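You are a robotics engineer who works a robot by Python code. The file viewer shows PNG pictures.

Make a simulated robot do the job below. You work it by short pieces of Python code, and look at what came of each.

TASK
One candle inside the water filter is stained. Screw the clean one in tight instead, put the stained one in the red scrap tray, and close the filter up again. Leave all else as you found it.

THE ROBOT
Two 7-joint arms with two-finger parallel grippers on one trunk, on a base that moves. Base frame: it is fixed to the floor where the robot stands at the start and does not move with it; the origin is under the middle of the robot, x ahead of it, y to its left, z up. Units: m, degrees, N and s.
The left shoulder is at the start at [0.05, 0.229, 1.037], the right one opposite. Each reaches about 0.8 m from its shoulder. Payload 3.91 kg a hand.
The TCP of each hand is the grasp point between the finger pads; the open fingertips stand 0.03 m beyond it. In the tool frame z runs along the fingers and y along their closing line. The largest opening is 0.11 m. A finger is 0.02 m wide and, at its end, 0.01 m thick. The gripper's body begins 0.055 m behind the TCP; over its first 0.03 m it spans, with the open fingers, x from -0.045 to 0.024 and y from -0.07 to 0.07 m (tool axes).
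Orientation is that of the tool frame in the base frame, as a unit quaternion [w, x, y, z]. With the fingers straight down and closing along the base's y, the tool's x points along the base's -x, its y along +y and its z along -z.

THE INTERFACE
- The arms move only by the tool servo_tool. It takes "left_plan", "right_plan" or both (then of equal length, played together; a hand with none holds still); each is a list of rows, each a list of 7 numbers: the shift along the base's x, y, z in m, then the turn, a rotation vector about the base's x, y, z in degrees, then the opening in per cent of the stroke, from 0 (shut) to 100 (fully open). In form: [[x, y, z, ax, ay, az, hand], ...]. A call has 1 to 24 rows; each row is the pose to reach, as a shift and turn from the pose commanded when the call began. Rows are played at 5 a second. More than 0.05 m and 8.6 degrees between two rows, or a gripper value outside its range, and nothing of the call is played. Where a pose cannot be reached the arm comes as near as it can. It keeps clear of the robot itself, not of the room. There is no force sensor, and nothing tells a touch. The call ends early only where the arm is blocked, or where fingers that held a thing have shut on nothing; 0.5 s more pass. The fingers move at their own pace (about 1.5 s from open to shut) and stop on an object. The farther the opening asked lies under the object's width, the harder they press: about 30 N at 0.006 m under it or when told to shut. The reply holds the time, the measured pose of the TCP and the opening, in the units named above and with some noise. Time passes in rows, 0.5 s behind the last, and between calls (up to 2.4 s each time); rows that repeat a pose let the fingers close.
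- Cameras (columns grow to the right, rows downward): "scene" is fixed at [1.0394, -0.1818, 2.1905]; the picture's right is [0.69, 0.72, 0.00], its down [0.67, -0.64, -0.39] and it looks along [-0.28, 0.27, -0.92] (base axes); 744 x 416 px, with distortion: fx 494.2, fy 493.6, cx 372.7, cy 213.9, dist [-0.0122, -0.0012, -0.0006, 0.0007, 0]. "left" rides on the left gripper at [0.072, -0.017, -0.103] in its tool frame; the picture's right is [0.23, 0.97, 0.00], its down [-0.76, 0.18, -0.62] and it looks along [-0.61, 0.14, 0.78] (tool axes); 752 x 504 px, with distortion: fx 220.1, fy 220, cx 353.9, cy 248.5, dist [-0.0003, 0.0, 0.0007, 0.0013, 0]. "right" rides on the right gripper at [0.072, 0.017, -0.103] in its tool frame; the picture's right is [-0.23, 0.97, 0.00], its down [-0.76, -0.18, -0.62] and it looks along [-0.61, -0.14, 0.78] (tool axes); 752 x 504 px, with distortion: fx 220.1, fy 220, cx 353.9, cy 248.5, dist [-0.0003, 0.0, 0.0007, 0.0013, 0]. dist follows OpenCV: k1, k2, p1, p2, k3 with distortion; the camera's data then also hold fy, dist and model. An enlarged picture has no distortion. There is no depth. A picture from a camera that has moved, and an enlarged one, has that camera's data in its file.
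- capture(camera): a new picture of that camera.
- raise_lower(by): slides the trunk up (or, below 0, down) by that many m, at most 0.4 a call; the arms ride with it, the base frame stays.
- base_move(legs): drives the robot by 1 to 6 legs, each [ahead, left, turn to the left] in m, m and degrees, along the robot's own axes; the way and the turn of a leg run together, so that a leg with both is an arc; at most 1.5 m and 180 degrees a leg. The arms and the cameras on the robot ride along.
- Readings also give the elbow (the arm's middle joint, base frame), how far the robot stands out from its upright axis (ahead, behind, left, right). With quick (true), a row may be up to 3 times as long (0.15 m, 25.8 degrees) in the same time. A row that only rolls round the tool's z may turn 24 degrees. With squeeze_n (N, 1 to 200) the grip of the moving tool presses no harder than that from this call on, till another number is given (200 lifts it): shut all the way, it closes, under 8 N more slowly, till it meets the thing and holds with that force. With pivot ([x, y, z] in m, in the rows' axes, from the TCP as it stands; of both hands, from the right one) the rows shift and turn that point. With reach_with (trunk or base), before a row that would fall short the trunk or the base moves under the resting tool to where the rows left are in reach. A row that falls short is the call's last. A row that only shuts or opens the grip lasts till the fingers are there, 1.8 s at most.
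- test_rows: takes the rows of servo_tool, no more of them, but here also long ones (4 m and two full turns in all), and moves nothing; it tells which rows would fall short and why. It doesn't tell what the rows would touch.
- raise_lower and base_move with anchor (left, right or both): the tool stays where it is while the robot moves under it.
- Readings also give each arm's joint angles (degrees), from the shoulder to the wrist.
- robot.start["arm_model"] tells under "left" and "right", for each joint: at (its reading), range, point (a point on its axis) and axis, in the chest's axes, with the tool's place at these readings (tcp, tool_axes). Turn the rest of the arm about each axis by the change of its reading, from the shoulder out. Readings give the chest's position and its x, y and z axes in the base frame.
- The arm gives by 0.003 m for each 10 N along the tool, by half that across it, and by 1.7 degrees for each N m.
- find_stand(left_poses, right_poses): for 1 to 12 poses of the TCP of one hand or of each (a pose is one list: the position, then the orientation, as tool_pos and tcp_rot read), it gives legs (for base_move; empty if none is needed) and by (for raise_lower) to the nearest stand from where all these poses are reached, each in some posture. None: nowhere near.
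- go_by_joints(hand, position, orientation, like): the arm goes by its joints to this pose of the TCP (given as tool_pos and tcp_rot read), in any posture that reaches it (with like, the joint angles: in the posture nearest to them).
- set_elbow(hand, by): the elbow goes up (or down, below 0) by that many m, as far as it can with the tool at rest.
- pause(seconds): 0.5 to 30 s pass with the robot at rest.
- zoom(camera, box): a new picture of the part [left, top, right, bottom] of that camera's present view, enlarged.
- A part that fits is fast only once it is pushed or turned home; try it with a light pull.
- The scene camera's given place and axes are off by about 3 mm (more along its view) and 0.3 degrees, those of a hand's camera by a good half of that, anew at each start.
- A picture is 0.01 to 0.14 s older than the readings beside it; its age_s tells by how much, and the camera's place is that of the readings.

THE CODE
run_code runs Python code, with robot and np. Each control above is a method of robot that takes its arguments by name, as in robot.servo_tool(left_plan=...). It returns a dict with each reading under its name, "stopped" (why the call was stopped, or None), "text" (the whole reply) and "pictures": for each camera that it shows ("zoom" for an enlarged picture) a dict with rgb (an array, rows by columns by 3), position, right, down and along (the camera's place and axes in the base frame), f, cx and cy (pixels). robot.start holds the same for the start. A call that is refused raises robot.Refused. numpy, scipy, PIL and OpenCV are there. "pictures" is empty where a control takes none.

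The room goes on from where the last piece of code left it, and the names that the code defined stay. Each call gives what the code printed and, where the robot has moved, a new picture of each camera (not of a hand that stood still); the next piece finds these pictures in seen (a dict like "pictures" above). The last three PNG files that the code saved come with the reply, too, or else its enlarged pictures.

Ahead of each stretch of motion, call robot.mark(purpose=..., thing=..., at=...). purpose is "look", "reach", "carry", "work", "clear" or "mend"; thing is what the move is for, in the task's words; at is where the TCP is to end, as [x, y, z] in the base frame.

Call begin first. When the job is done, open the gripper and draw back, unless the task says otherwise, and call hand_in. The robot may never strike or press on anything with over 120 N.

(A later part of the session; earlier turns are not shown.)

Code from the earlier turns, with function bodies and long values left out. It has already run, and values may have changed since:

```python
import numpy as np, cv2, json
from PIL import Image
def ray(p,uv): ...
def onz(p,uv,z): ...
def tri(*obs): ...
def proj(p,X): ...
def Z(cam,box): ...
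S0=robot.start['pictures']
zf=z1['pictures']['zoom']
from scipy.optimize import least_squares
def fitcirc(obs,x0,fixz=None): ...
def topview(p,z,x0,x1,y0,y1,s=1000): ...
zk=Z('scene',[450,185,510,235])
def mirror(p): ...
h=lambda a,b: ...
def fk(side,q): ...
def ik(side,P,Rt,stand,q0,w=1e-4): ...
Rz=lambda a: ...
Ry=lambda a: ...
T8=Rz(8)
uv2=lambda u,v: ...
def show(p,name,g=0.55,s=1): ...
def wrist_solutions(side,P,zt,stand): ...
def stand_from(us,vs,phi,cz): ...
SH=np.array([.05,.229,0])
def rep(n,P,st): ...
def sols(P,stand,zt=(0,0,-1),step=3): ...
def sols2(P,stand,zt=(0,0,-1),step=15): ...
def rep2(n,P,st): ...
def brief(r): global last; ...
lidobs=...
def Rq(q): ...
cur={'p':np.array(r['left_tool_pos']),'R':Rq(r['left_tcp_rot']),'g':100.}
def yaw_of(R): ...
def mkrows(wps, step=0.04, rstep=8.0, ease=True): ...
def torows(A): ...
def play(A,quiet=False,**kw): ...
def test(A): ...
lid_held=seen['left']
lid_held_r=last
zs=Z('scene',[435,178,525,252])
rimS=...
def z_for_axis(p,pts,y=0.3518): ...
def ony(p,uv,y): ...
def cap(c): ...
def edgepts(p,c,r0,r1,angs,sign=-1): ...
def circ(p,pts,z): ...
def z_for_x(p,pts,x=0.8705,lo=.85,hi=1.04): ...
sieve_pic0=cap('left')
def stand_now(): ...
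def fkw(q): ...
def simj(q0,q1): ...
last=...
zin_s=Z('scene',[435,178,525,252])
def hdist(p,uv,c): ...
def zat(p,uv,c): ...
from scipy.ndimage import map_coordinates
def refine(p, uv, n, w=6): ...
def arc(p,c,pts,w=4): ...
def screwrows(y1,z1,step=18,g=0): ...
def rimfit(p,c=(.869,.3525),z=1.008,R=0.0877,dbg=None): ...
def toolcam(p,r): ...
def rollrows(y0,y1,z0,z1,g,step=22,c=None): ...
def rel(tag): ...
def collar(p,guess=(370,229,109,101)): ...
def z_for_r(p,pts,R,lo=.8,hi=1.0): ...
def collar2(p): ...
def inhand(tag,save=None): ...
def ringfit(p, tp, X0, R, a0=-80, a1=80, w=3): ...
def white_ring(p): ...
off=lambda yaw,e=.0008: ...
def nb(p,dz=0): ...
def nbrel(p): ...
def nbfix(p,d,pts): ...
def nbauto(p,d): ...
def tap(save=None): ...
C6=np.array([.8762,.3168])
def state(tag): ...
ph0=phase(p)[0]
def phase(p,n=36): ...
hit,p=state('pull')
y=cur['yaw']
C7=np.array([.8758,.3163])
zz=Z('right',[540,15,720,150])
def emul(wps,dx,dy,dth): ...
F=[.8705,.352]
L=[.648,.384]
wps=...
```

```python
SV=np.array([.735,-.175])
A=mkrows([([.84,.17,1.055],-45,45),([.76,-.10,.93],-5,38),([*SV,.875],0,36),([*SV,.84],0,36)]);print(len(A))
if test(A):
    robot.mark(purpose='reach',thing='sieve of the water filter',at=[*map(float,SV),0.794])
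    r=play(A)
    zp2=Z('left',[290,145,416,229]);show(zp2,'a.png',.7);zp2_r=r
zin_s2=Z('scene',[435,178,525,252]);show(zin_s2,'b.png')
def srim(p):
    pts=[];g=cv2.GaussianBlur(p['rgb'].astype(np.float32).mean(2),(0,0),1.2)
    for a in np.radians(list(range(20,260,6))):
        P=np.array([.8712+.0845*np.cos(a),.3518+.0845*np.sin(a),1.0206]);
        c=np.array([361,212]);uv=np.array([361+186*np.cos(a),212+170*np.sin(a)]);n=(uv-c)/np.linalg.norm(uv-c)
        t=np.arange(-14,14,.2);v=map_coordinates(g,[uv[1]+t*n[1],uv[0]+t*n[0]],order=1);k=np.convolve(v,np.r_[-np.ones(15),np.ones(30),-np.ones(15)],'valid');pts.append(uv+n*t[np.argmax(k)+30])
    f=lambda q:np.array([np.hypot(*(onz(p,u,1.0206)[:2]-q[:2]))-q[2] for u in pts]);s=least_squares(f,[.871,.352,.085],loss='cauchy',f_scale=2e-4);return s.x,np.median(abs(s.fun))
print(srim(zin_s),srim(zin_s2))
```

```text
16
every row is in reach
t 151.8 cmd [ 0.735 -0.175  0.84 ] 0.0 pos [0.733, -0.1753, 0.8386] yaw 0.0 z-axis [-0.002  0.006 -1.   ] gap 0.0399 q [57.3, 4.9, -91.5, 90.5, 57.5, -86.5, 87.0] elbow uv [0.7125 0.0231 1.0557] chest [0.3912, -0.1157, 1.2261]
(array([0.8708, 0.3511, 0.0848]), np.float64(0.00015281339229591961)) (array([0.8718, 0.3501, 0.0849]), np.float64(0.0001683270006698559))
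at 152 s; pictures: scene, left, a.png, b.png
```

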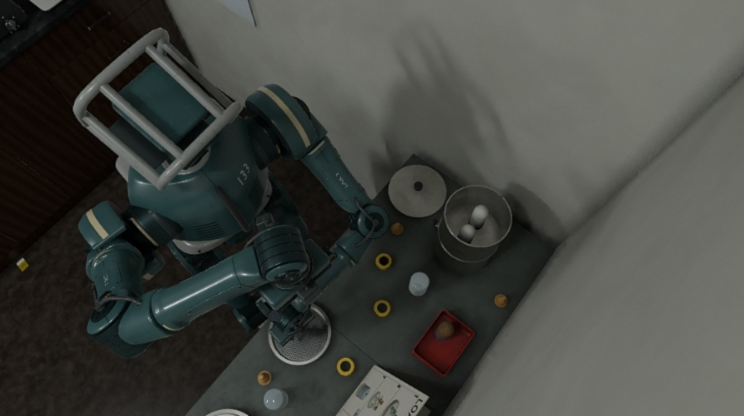

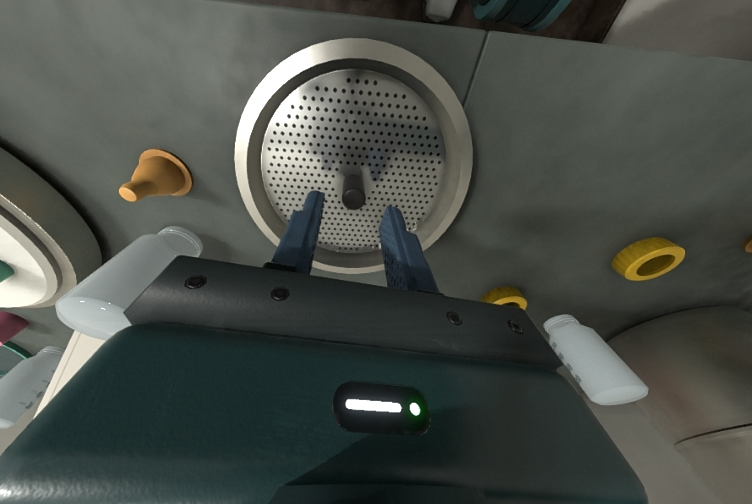

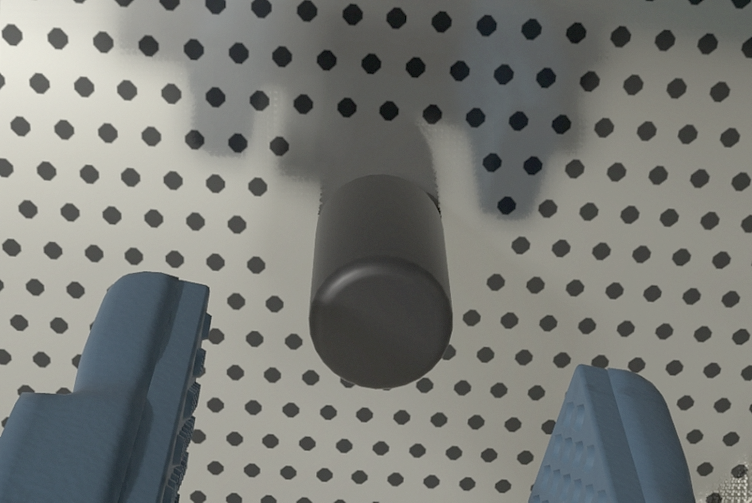

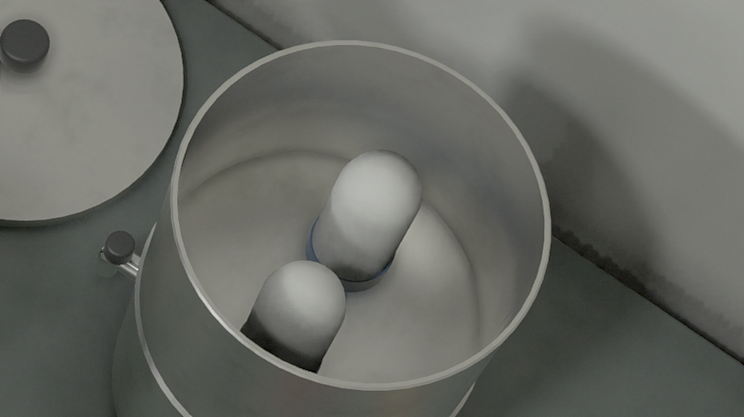

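```python
SV2=np.array([.7355,-.1752])
r=play([[*SV2,z,0,33] for z in (.834,.82,.805,.797,.795)]+[[*SV2,.795,0,0]],squeeze_n=30)
a=cap('left')
for p in (sieve_pic0,a): print(edgepts(p,(354,167),140,168,[170,200,225,245,315,340]).round(1).tolist())
FC=np.array([.8708,.3508])
if not r['stopped'] and .013<r['left_finger_gap']<.021:
    A=mkrows([([*SV2,.835],0,0),([.745,-.13,.91],0,0),([.81,.11,1.08],0,0),([.84,.22,1.10],0,0),([*FC,1.09],0,0),([*FC,1.066],0,0)]);print(len(A))
    if test(np.vstack([A,[*FC,1.02,0,0]])):
        robot.mark(purpose='carry',thing='sieve of the water filter',at=[*map(float,FC),1.024])
        r=play(A);print(r['stands out'])
        zs3=Z('scene',[435,172,525,252]);show(zs3,'a.png')
        zr3=Z('right',[560,5,752,165]);show(zr3,'b.png')
```

```text
t 153.8 cmd [ 0.7355 -0.1752  0.795 ] 0.0 pos [0.7365, -0.1736, 0.7939] yaw 0.0 z-axis [-0.002  0.004 -1.   ] gap 0.0168 q [54.8, 4.0, -94.8, 84.3, 55.4, -80.6, 84.7] elbow uv [0.7002 0.02   1.0425] chest [0.3912, -0.1156, 1.2259]
[[200.4, 194.1], [206.3, 113.2], [244.4, 57.4], [289.4, 28.5], [464.0, 57.0], [502.1, 113.1]]
[[201.6, 193.9], [206.3, 113.2], [243.4, 56.4], [288.6, 26.7], [465.3, 55.7], [502.5, 113.0]]
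19
every row is in reach
t 158.1 cmd [0.8708 0.3508 1.066 ] 0.0 pos [0.8726, 0.3508, 1.0634] yaw -0.0 z-axis [-0.002  0.    -1.   ] gap 0.0168 q [78.3, 66.6, -68.3, 80.0, 83.5, -100.1, 11.8] elbow uv [0.629  0.3059 1.2033] chest [0.3907, -0.115, 1.2252]
[0.527, 0.295, 0.567, 0.314]
at 158 s; pictures: scene, left, a.png, b.png
```

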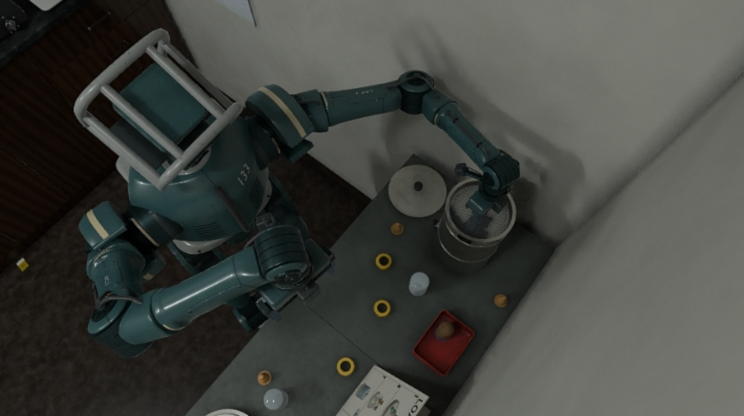

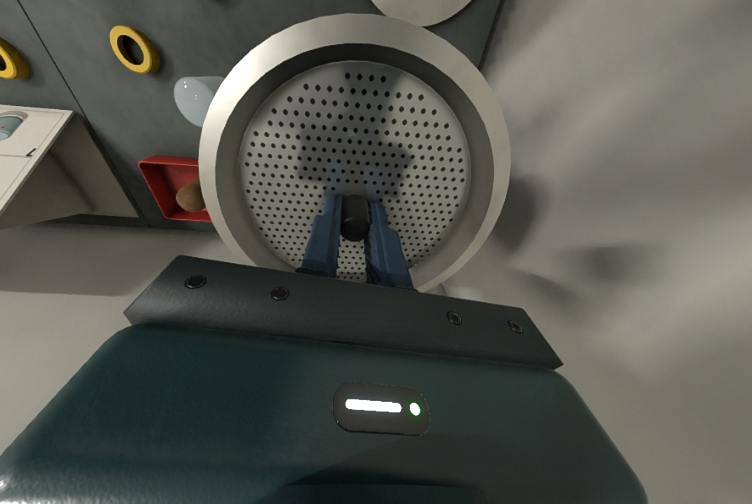

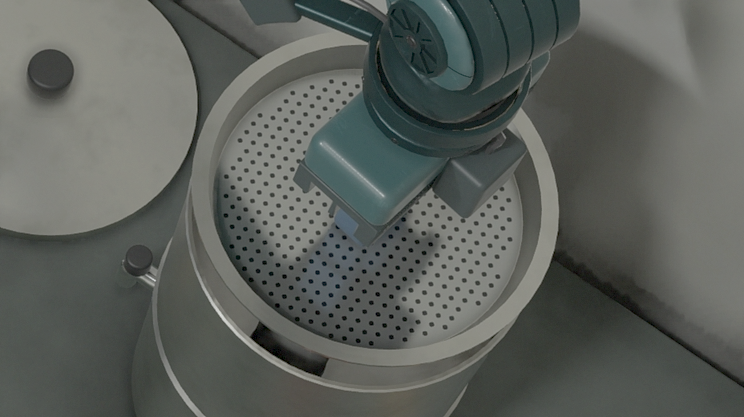

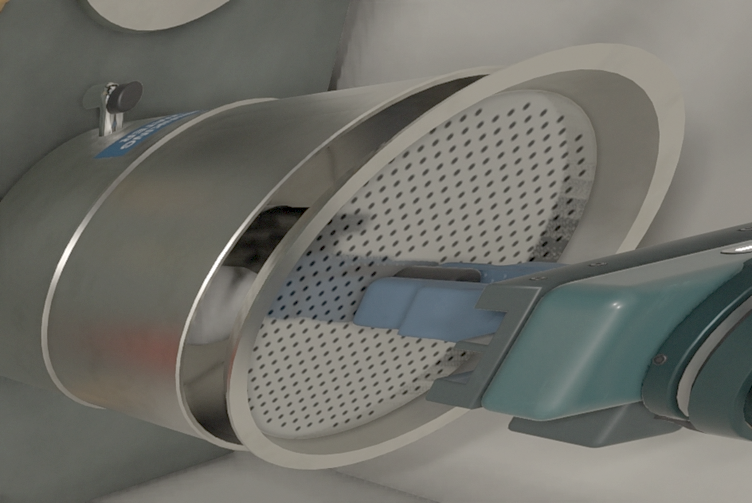

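```python
pts=arc(zs3,(375,197),[(191,185),(205,122),(245,72),(290,44),(535,130),(559,205),(545,270),(500,325),(450,355),(390,364),(310,346),(240,297),(203,240)],4)
c=circ(zs3,pts,1.061);print(c)
e=np.array([.872,.3508])-c[:2];print('correction',e)
if np.linalg.norm(e)<.005:
    FC2=FC+e
    r=play([[*FC2,z,0,0] for z in (1.062,1.054,1.045,1.036,1.029,1.0245,1.023)])
    a=cap('left');print(edgepts(a,(354,167),140,168,[170,200,225,245,315,340]).round(1).tolist())
    zs4=Z('scene',[435,178,525,252]);show(zs4,'a.png')
    zr4=Z('right',[560,10,740,160]);show(zr4,'b.png')
```

```text
[0.8708 0.349  1.061  0.0876 0.0004]
correction [0.0012 0.0018]
t 159.7 cmd [0.872  0.3526 1.023 ] 0.0 pos [0.8728, 0.3525, 1.0271] yaw 0.0 z-axis [-0.002  0.002 -1.   ] gap 0.0168 q [73.8, 66.7, -69.0, 79.5, 82.8, -94.9, 11.2] elbow uv [0.624  0.3073 1.1927] chest [0.3902, -0.1154, 1.2256]
[[201.9, 193.8], [206.7, 113.4], [243.5, 56.5], [288.6, 26.7], [465.3, 55.7], [502.5, 113.0]]
at 160 s; pictures: scene, left, a.png, b.png
```

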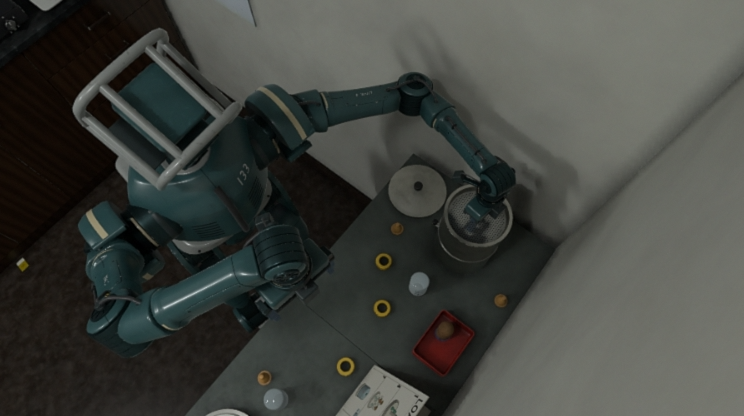

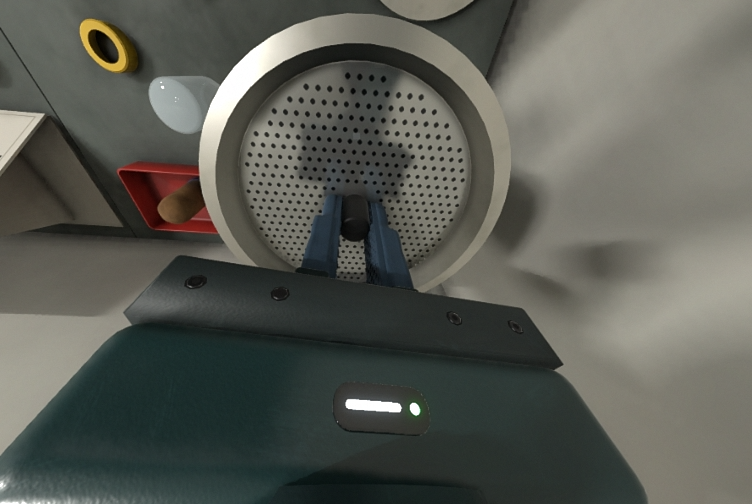

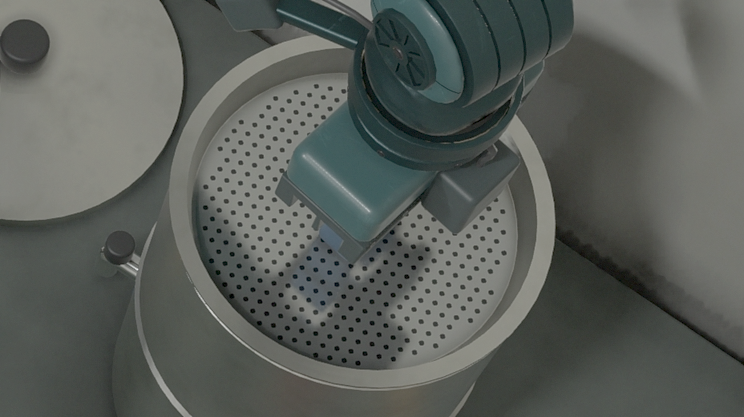

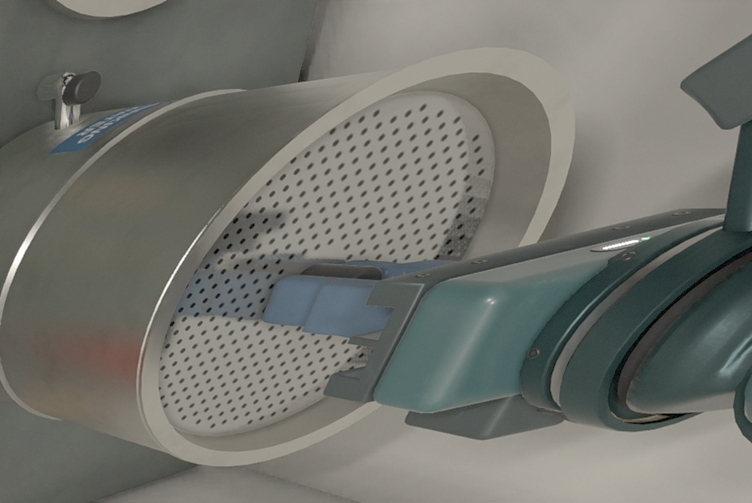

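```python
FC3=FC2+[0,-.0016]
r=play([[*FC3,1.026,0,0]])
robot.mark(purpose='clear',thing='sieve of the water filter',at=[*map(float,FC3),1.08])
r=play([[*FC3,1.026,0,33]]+[[*FC3,z,0,g] for z,g in ((1.034,33),(1.052,36),(1.07,40),(1.08,43))])
pre=cap('left');print('before step',rimfit(pre,(.8705,.351),1.0105,.0893))
robot.mark(purpose='reach',thing='lid of the water filter',at=[0.648,0.384,0.82])
r=robot.base_move(legs=[[-0.005,-0.08,0]]);brief(r)
R=Rq(r['left_tcp_rot']);cur.update(p=np.array(r['left_tool_pos']),R=R,yaw=yaw_of(R))
post=cap('left');print('after step',rimfit(post,(.8705,.351),1.0105,.0893))
zs5=Z('scene',[435,178,525,252]);show(zs5,'a.png')
for P in ([.75,.34,1.07],[.68,.37,1.0],[.648,.384,.9],[.648,.384,.82],[.648,.384,1.0],[.72,.375,1.1],[.87,.352,1.1]):
    s=stand_now();S=Rz(s[2])@SH+[s[0],s[1],s[3]];W=np.array(P)+[0,0,.19];d=np.linalg.norm(W-S);a=(d*d+.3106**2-.30**2)/(2*d);rr=np.sqrt(.3106**2-a*a);n=T8.T@(W-S)/d
    print(P,'worst elbow v %.3f'%((T8.T@S)[1]+a*n[1]+rr*np.sqrt(1-n[1]**2)))
```

```text
t 160.2 cmd [0.872 0.351 1.026] 0.0 pos [0.8728, 0.3525, 1.0271] yaw 0.0 z-axis [-0.002  0.002 -1.   ] gap 0.0168 q [73.8, 66.8, -68.9, 79.8, 82.8, -95.0, 11.4] elbow uv [0.624  0.3073 1.1927] chest [0.3904, -0.1142, 1.2242]
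t 161.8 cmd [0.872 0.351 1.08 ] 0.0 pos [0.873, 0.3527, 1.0792] yaw -0.0 z-axis [ 0.     0.002 -1.   ] gap 0.0471 q [79.0, 66.0, -66.2, 79.4, 83.0, -102.7, 11.5] elbow uv [0.6305 0.3071 1.2078] chest [0.3905, -0.1142, 1.2243]
before step (array([0.8696, 0.3521, 1.0103]), 53, 9e-05)
stopped None
clock 163.5
left_tool_pos [0.867, 0.2723, 1.0798]
left_tcp_rot [0.0, -0.001, 1.0, 0.001]
left_finger_gap 0.0471
left_joint angles [79.1, 65.9, -66.2, 79.2, 83.0, -102.7, 11.4]
left_elbow [0.5756, 0.3118, 1.2073]
right_tool_pos [0.8014, -0.2082, 1.3711]
robot x, y, heading [0.3849, -0.1973, 0.2]
chest position [0.3859, -0.1942, 1.2242]
stands out [0.528, 0.295, 0.566, 0.315]
after step (array([0.8696, 0.3527, 1.0087]), 51, 0.00012)
[0.75, 0.34, 1.07] worst elbow v 0.279
[0.68, 0.37, 1.0] worst elbow v 0.284
[0.648, 0.384, 0.9] worst elbow v 0.285
[0.648, 0.384, 0.82] worst elbow v 0.282
[0.648, 0.384, 1.0] worst elbow v 0.282
[0.72, 0.375, 1.1] worst elbow v 0.283
[0.87, 0.352, 1.1] worst elbow v 0.228
at 164 s; pictures: scene, right, left, a.png
```

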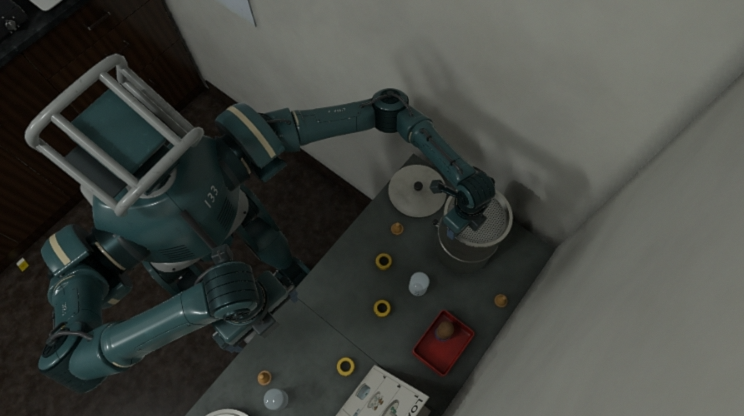

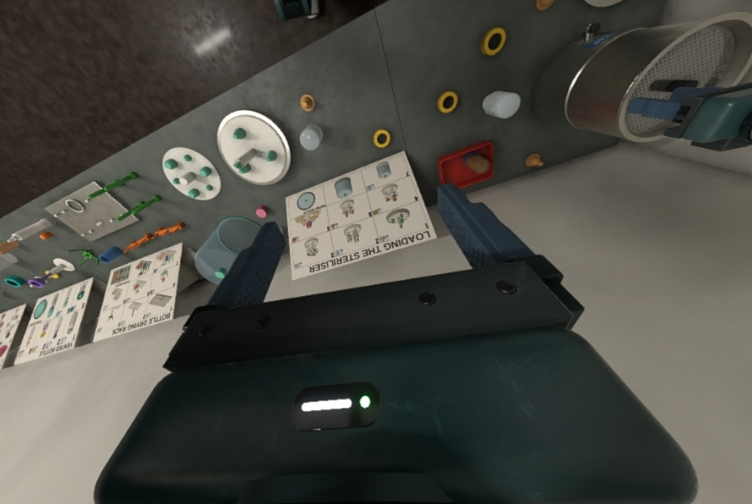

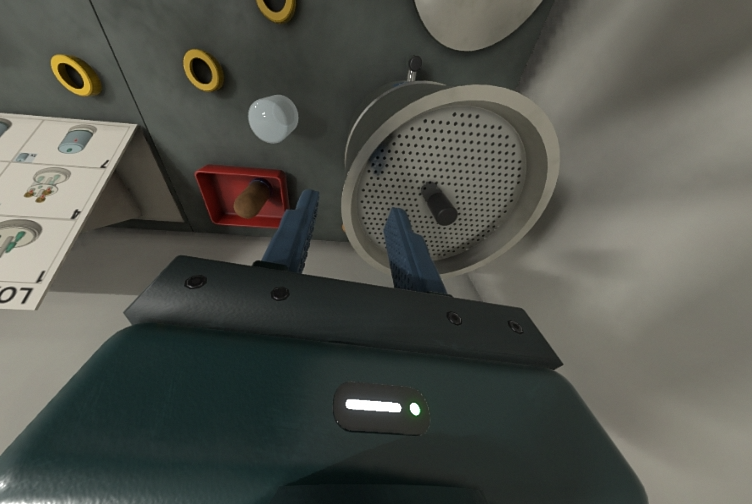

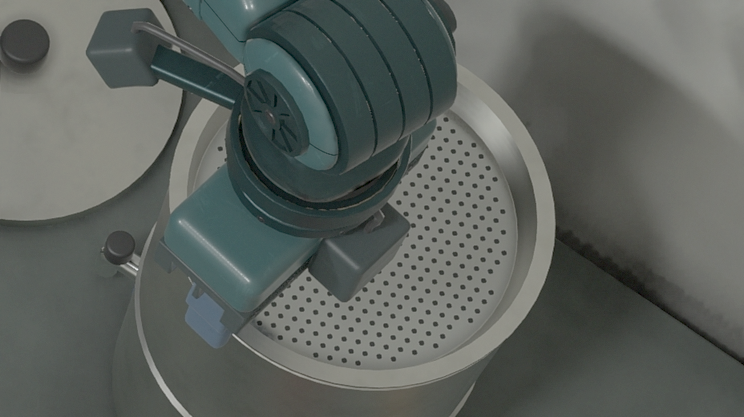

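```python
LK=np.array([.6483,.3840])
A=mkrows([([.76,.335,1.072],0,45),([.685,.372,1.01],0,48),([*LK,.93],0,48),([*LK,.862],0,48)],step=.035);print(len(A))
if test(np.vstack([A,[*LK,.819,0,48],[*LK,1.0,0,0],[.66,.383,1.07,0,0],[.72,.375,1.105,0,0],[.871,.352,1.105,0,0],[.871,.352,1.06,0,0]])):
    r=play(A);print(r['stands out'])
    zk5=Z('left',[290,145,416,229]);show(zk5,'a.png',.55);zk5_r=r
```

```text
13
every row is in reach
t 166.6 cmd [0.6483 0.384  0.862 ] 0.0 pos [0.6485, 0.3842, 0.8624] yaw 0.0 z-axis [ 0.002 -0.002 -1.   ] gap 0.0528 q [55.6, 97.9, -93.8, 94.1, 92.6, -51.9, -5.0] elbow uv [0.4565 0.2838 1.234 ] chest [0.3864, -0.1954, 1.2234]
[0.461, 0.295, 0.634, 0.314]
at 167 s; pictures: scene, left, a.png
```

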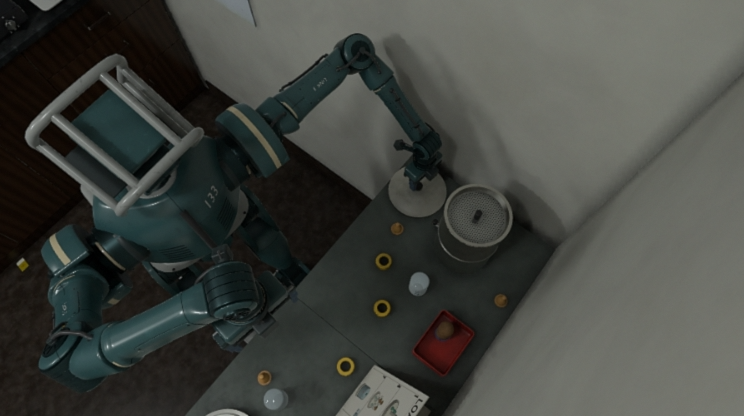

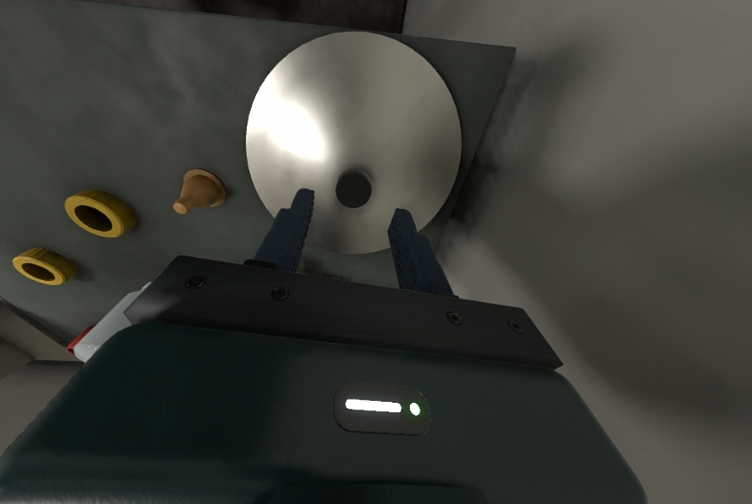

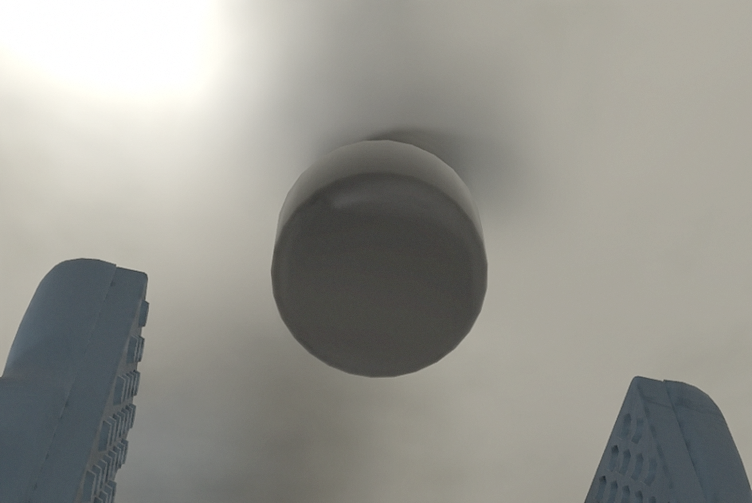

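```python
zs6=Z('scene',[435,178,525,252])
pts=arc(zs6,(361,210),[(170,195),(191,114),(251,57),(340,35),(430,52),(510,111),(555,220),(526,315),(470,366),(380,388)],4)
print('flange by scene',circ(zs6,pts,1.0224),'at start',circ(zs,arc(zs,(361,210),rimS,3),1.0224))
LK=np.array([.6468,.3840])
r=play([[*LK,z,0,42] for z in (.856,.842,.829,.822,.8195)]+[[*LK,.8195,0,0]],squeeze_n=30)
a=cap('left')
for p in (lid_held,a): print(edgepts(p,(354,153),122,145,[180,225,255,285,315]).round(1).tolist())
LC=np.array([.8712,.3515])
if not r['stopped'] and .022<r['left_finger_gap']<.03:
    A=mkrows([([*LK,1.0],0,0),([.66,.383,1.075],0,0),([.70,.378,1.11],0,0),([.85,.355,1.11],0,0),([*LC,1.10],0,0),([*LC,1.088],0,0)],step=.035);print(len(A))
    if test(A):
        robot.mark(purpose='carry',thing='lid of the water filter',at=[*map(float,LC),1.062])
        r=play(A)
        zs7=Z('scene',[435,172,525,252]);show(zs7,'a.png')
        zr7=Z('right',[560,0,752,160]);show(zr7,'b.png')
```

```text
flange by scene [0.8712 0.3514 1.0224 0.088  0.0004] at start [0.8707 0.3517 1.0224 0.0876 0.0003]
t 168.7 cmd [0.6468 0.384  0.8195] 0.0 pos [0.6471, 0.3833, 0.8193] yaw -0.0 z-axis [ 0.    -0.002 -1.   ] gap 0.0265 q [52.3, 93.0, -97.1, 89.5, 93.2, -45.2, -5.2] elbow uv [0.4773 0.281  1.2203] chest [0.3864, -0.1953, 1.2234]
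[[220.4, 153.0], [259.0, 58.0], [319.4, 23.8], [388.7, 23.6], [448.8, 58.2]]
[[222.2, 153.0], [261.8, 60.8], [320.6, 28.2], [387.4, 28.4], [445.6, 61.4]]
16
every row is in reach
t 172.4 cmd [0.8712 0.3515 1.088 ] 0.0 pos [0.871, 0.353, 1.0876] yaw -0.0 z-axis [ 0.    -0.002 -1.   ] gap 0.0265 q [77.1, 64.0, -57.7, 62.7, 75.2, -105.5, -5.2] elbow uv [0.6231 0.2227 1.199 ] chest [0.3856, -0.1942, 1.2239]
at 172 s; pictures: scene, left, a.png, b.png
```

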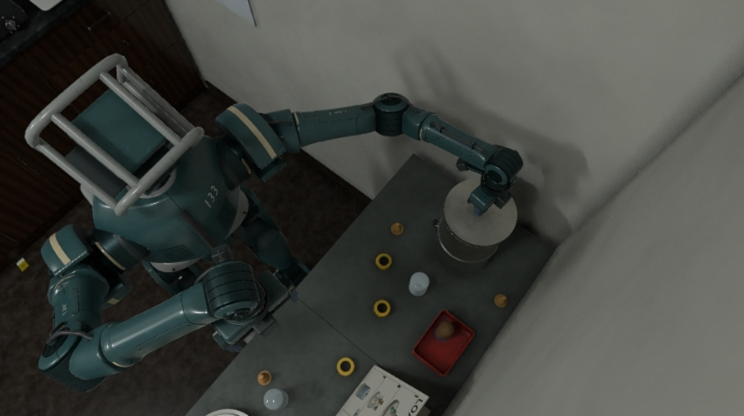

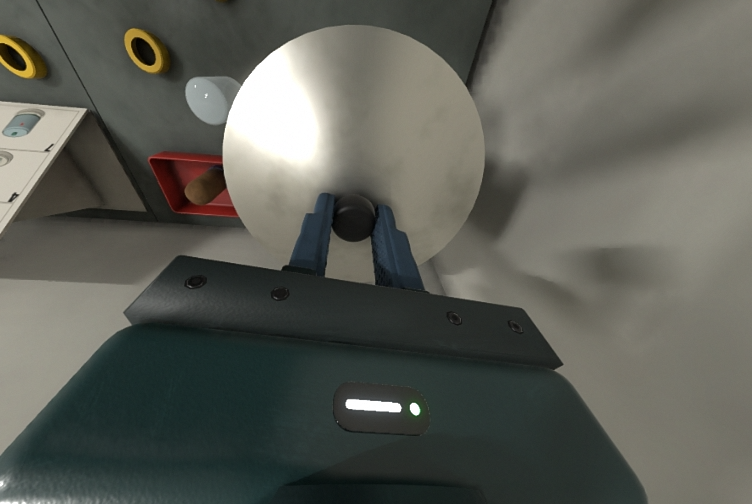

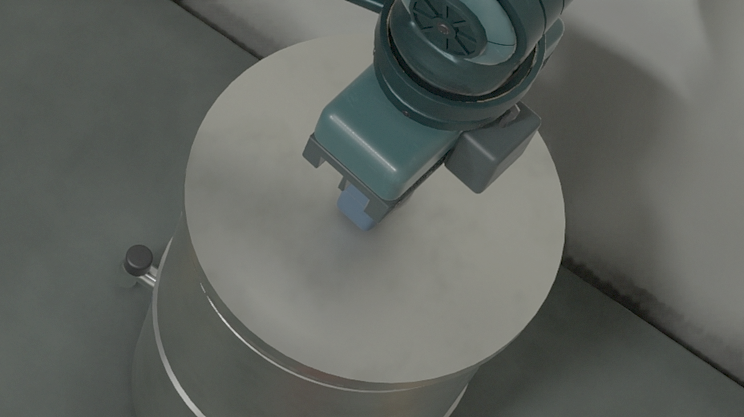

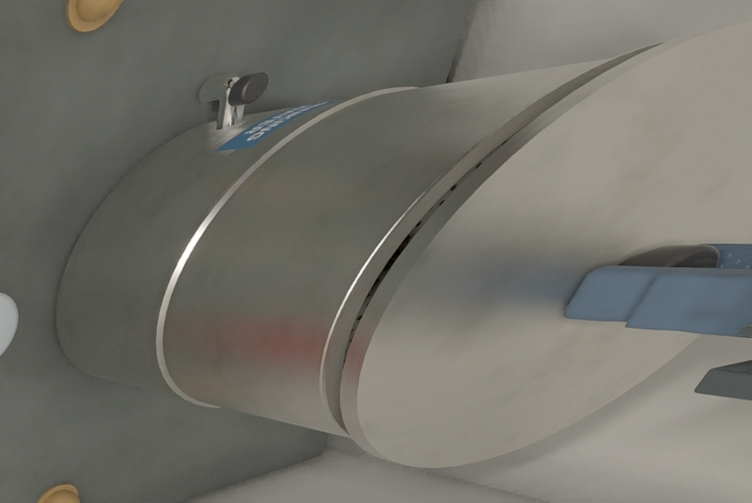

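```python
angs=list(range(150,390,8))
def lidtool(p,r):
    return z_for_r(toolcam(p,r),edgepts(p,(354,155),122,142,angs),.0935,.02,.1)
l0=lidtool(lid_held,lid_held_r);l1=lidtool(seen['left'],last);print(l0,l1)
zl=1.0264+(last['left_tool_pos'][2]-1.0626)-(l1[2]-l0[2])
pts=arc(zs7,(375,208),[(184,195),(198,130),(235,80),(290,48),(552,157),(566,225),(548,295),(510,342),(460,372),(400,383),(310,367),(240,320),(197,258)],3)
c=circ(zs7,pts,zl);c0=circ(zf,arc(zf,(383,173),lidobs[1][1],3),1.0264);print(c,c0)
e=c0[:2]+[.0008,-.0007]-c[:2];print('scene correction',e,'hand correction',np.array([.8703,.3524])+[.0008,-.0007]+[l1[0]-l0[0],-(l1[1]-l0[1])]-last['left_tool_pos'][:2])
```

```text
[0.0016 0.0009 0.0497 0.0935 0.0001] [-0.0002 -0.0022  0.051   0.0935  0.0001]
[0.8727 0.3502 1.0501 0.0914 0.0001] [0.8708 0.3506 1.0264 0.0916 0.0002]
scene correction [-0.0012 -0.0003] hand correction [-0.0017  0.0018]
at 172 s; pictures: none, as the robot has not moved
```

```python
LC2=LC+[-.0014,0]
r=play([[*LC2,z,0,0] for z in (1.085,1.079,1.073,1.068,1.064,1.0615)])
a=cap('left');print(lidtool(a,r))
zs8=Z('scene',[410,165,540,285]);show(zs8,'a.png')
zr8=Z('right',[560,0,752,160]);show(zr8,'b.png')
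k=[0,1,6,7,8,9,10,11];P=[lidobs[1][1][i] for i in k]
print(circ(zs8,arc(zs8,(383,173),P,4),1.0264),circ(zf,arc(zf,(383,173),P,3),1.0264))
```

```text
t 173.9 cmd [0.8698 0.3515 1.0615] 0.0 pos [0.8707, 0.3516, 1.0624] yaw -0.1 z-axis [-0.    -0.002 -1.   ] gap 0.0265 q [73.6, 64.7, -57.6, 63.6, 75.9, -102.3, -4.8] elbow uv [0.616  0.2233 1.1959] chest [0.3849, -0.195, 1.2249]
[-0.0001 -0.0009  0.05    0.0935  0.0001]
[0.8716 0.3493 1.0264 0.0915 0.    ] [0.8708 0.3505 1.0264 0.0915 0.    ]
at 174 s; pictures: scene, left, a.png, b.png
```

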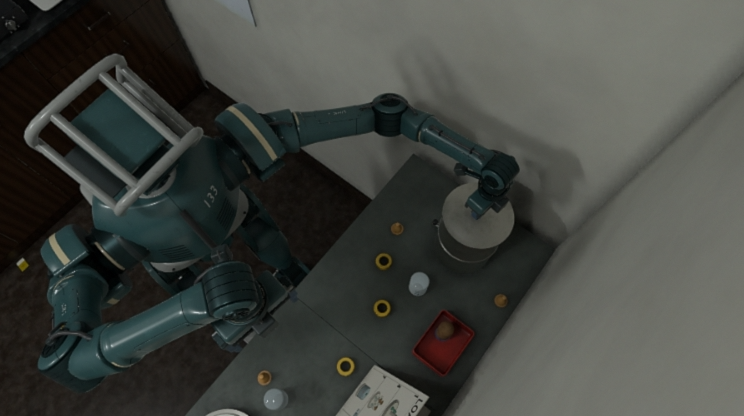

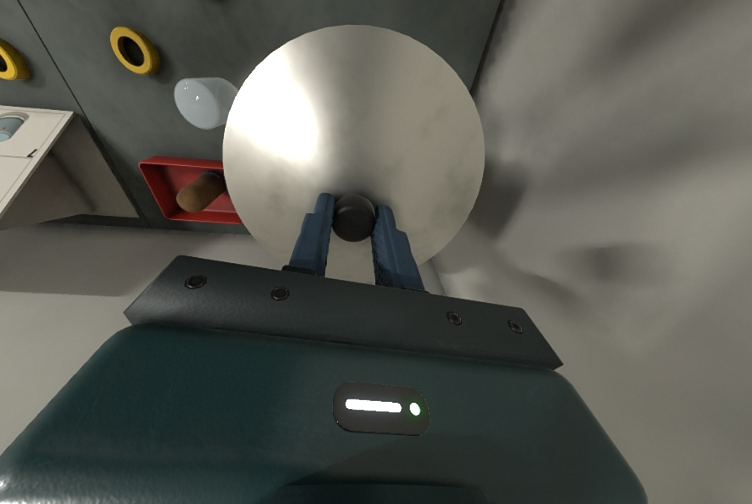

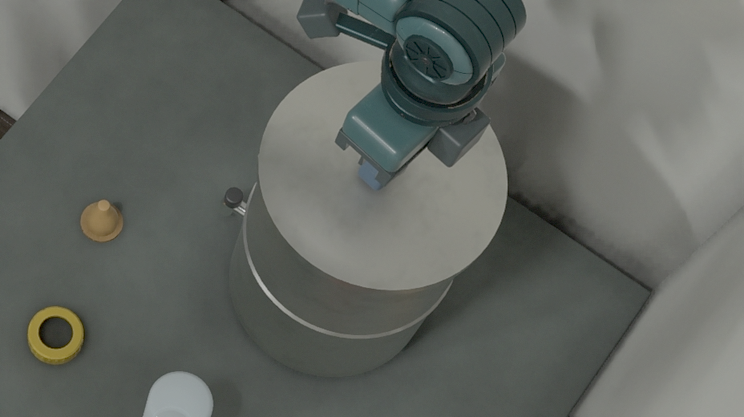

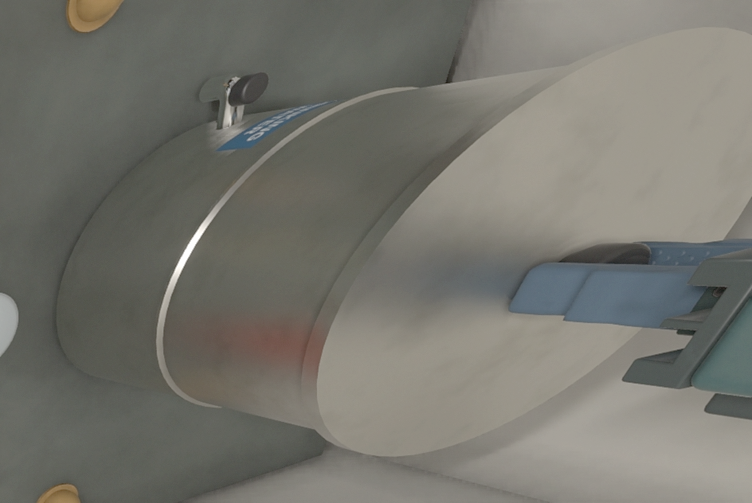

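```python
END=[.80,.17,1.125]
robot.mark(purpose='clear',thing='lid of the water filter',at=END)
r=play([[*LC2,1.0615,0,50]])
A=mkrows([([*LC2,1.105],0,60),([.85,.29,1.125],0,85),(END,0,100)],step=.035)
if test(A): r=play(A)
zfin=Z('scene',[410,165,540,285])
print('lid now',circ(zfin,arc(zfin,(383,173),lidobs[1][1],4),1.0264),'start',c0)
zkf=Z('scene',[450,185,510,235])
g=lambda a:np.clip((a/255.)**.6*255,0,255).astype(np.uint8)
Image.fromarray(g(np.vstack([np.hstack([zf['rgb'],zfin['rgb']]),np.hstack([zk['rgb'],zkf['rgb']])]))).save('a.png')
sc=cap('scene')
Image.fromarray(g(np.hstack([S0['scene']['rgb'][140:,190:580],sc['rgb'][140:,190:580]]))).resize((1560,552),Image.LANCZOS).save('b.png')
zz=Z('right',[560,0,752,160]);show(zz,'c.png')
```

```text
t 174.7 cmd [0.8698 0.3515 1.0615] 0.0 pos [0.8708, 0.3507, 1.061] yaw -0.1 z-axis [-0.    -0.002 -1.   ] gap 0.0546 q [73.4, 64.8, -57.7, 63.9, 76.0, -102.1, -4.6] elbow uv [0.6132 0.2225 1.193 ] chest [0.3861, -0.1939, 1.2252]
every row is in reach
t 176.8 cmd [0.8   0.17  1.125] 0.0 pos [0.7987, 0.1705, 1.1251] yaw -0.2 z-axis [-0.    -0.004 -1.   ] gap 0.1082 q [78.2, 69.2, -58.6, 105.9, 91.7, -110.6, 35.6] elbow uv [0.6    0.2375 1.2076] chest [0.3859, -0.1947, 1.224]
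lid now [0.8716 0.3496 1.0264 0.0916 0.0003] start [0.8708 0.3506 1.0264 0.0916 0.0002]
at 177 s; pictures: scene, left, a.png, b.png, c.png
```

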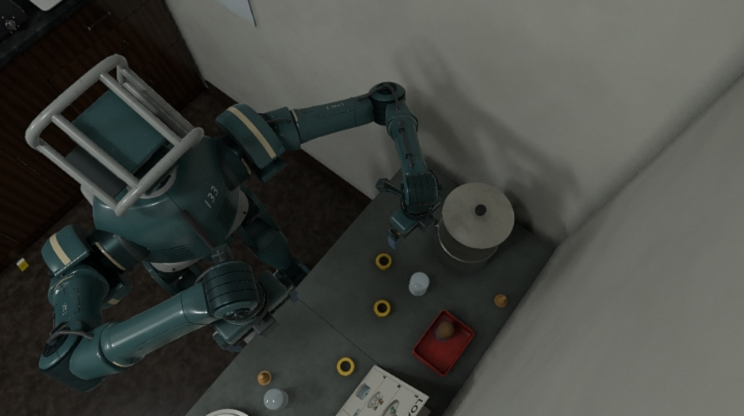

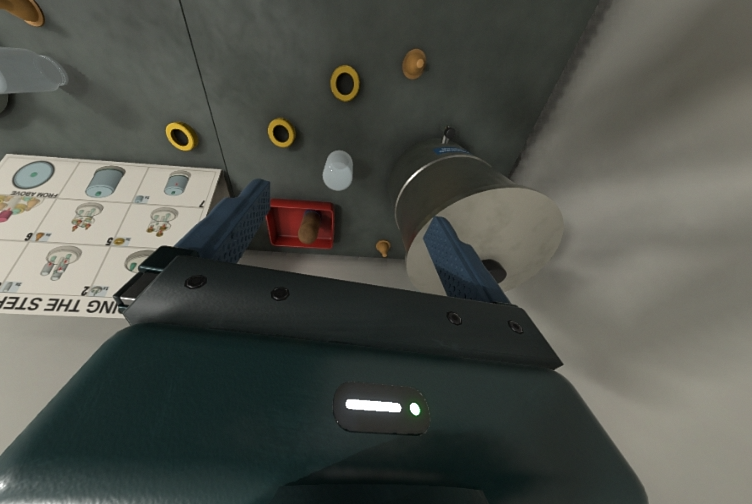

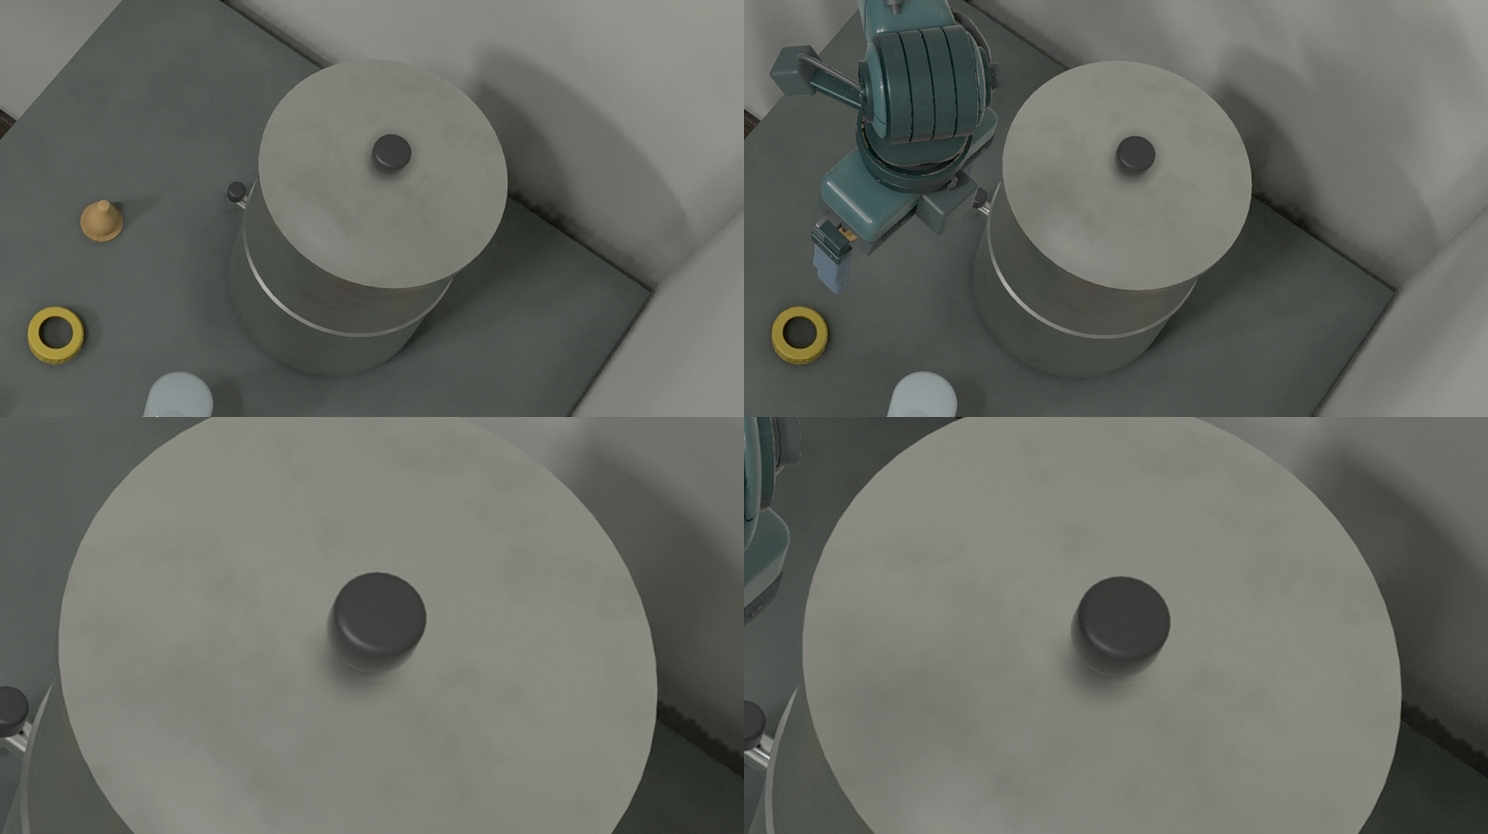

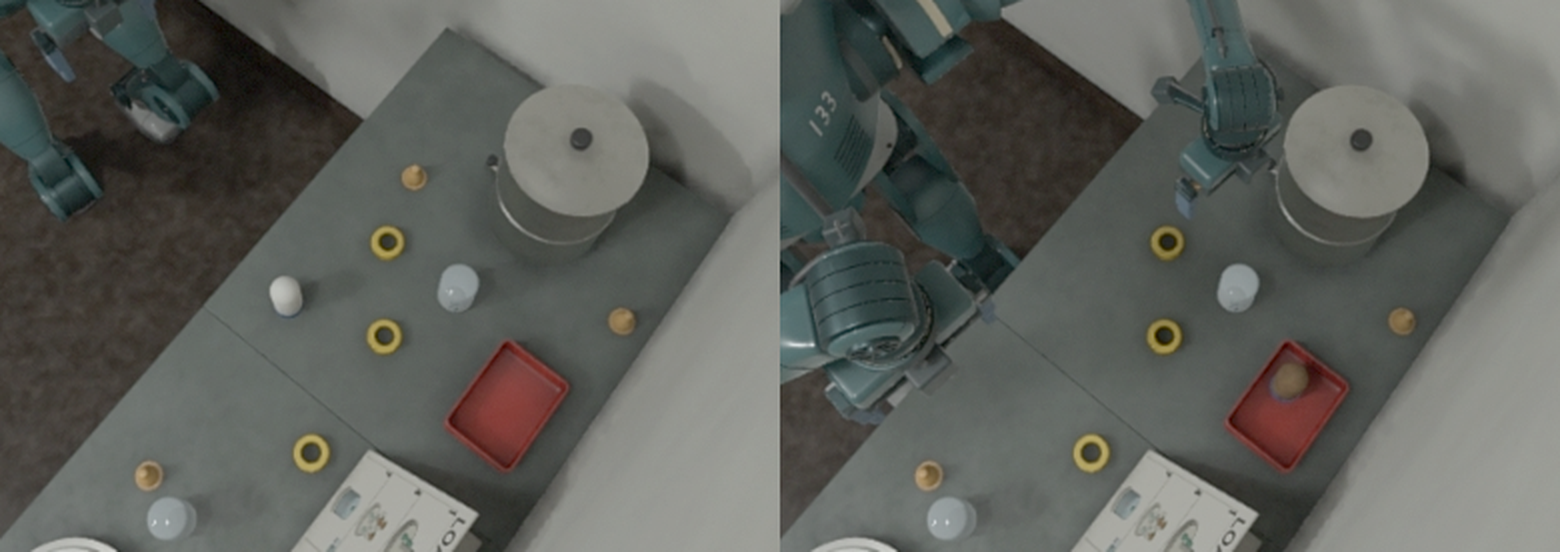

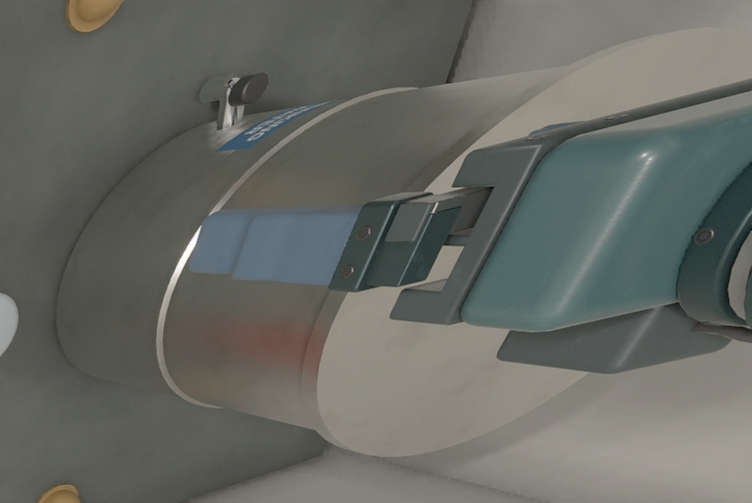

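Request:
hand_in()

```text
Handed in.
```

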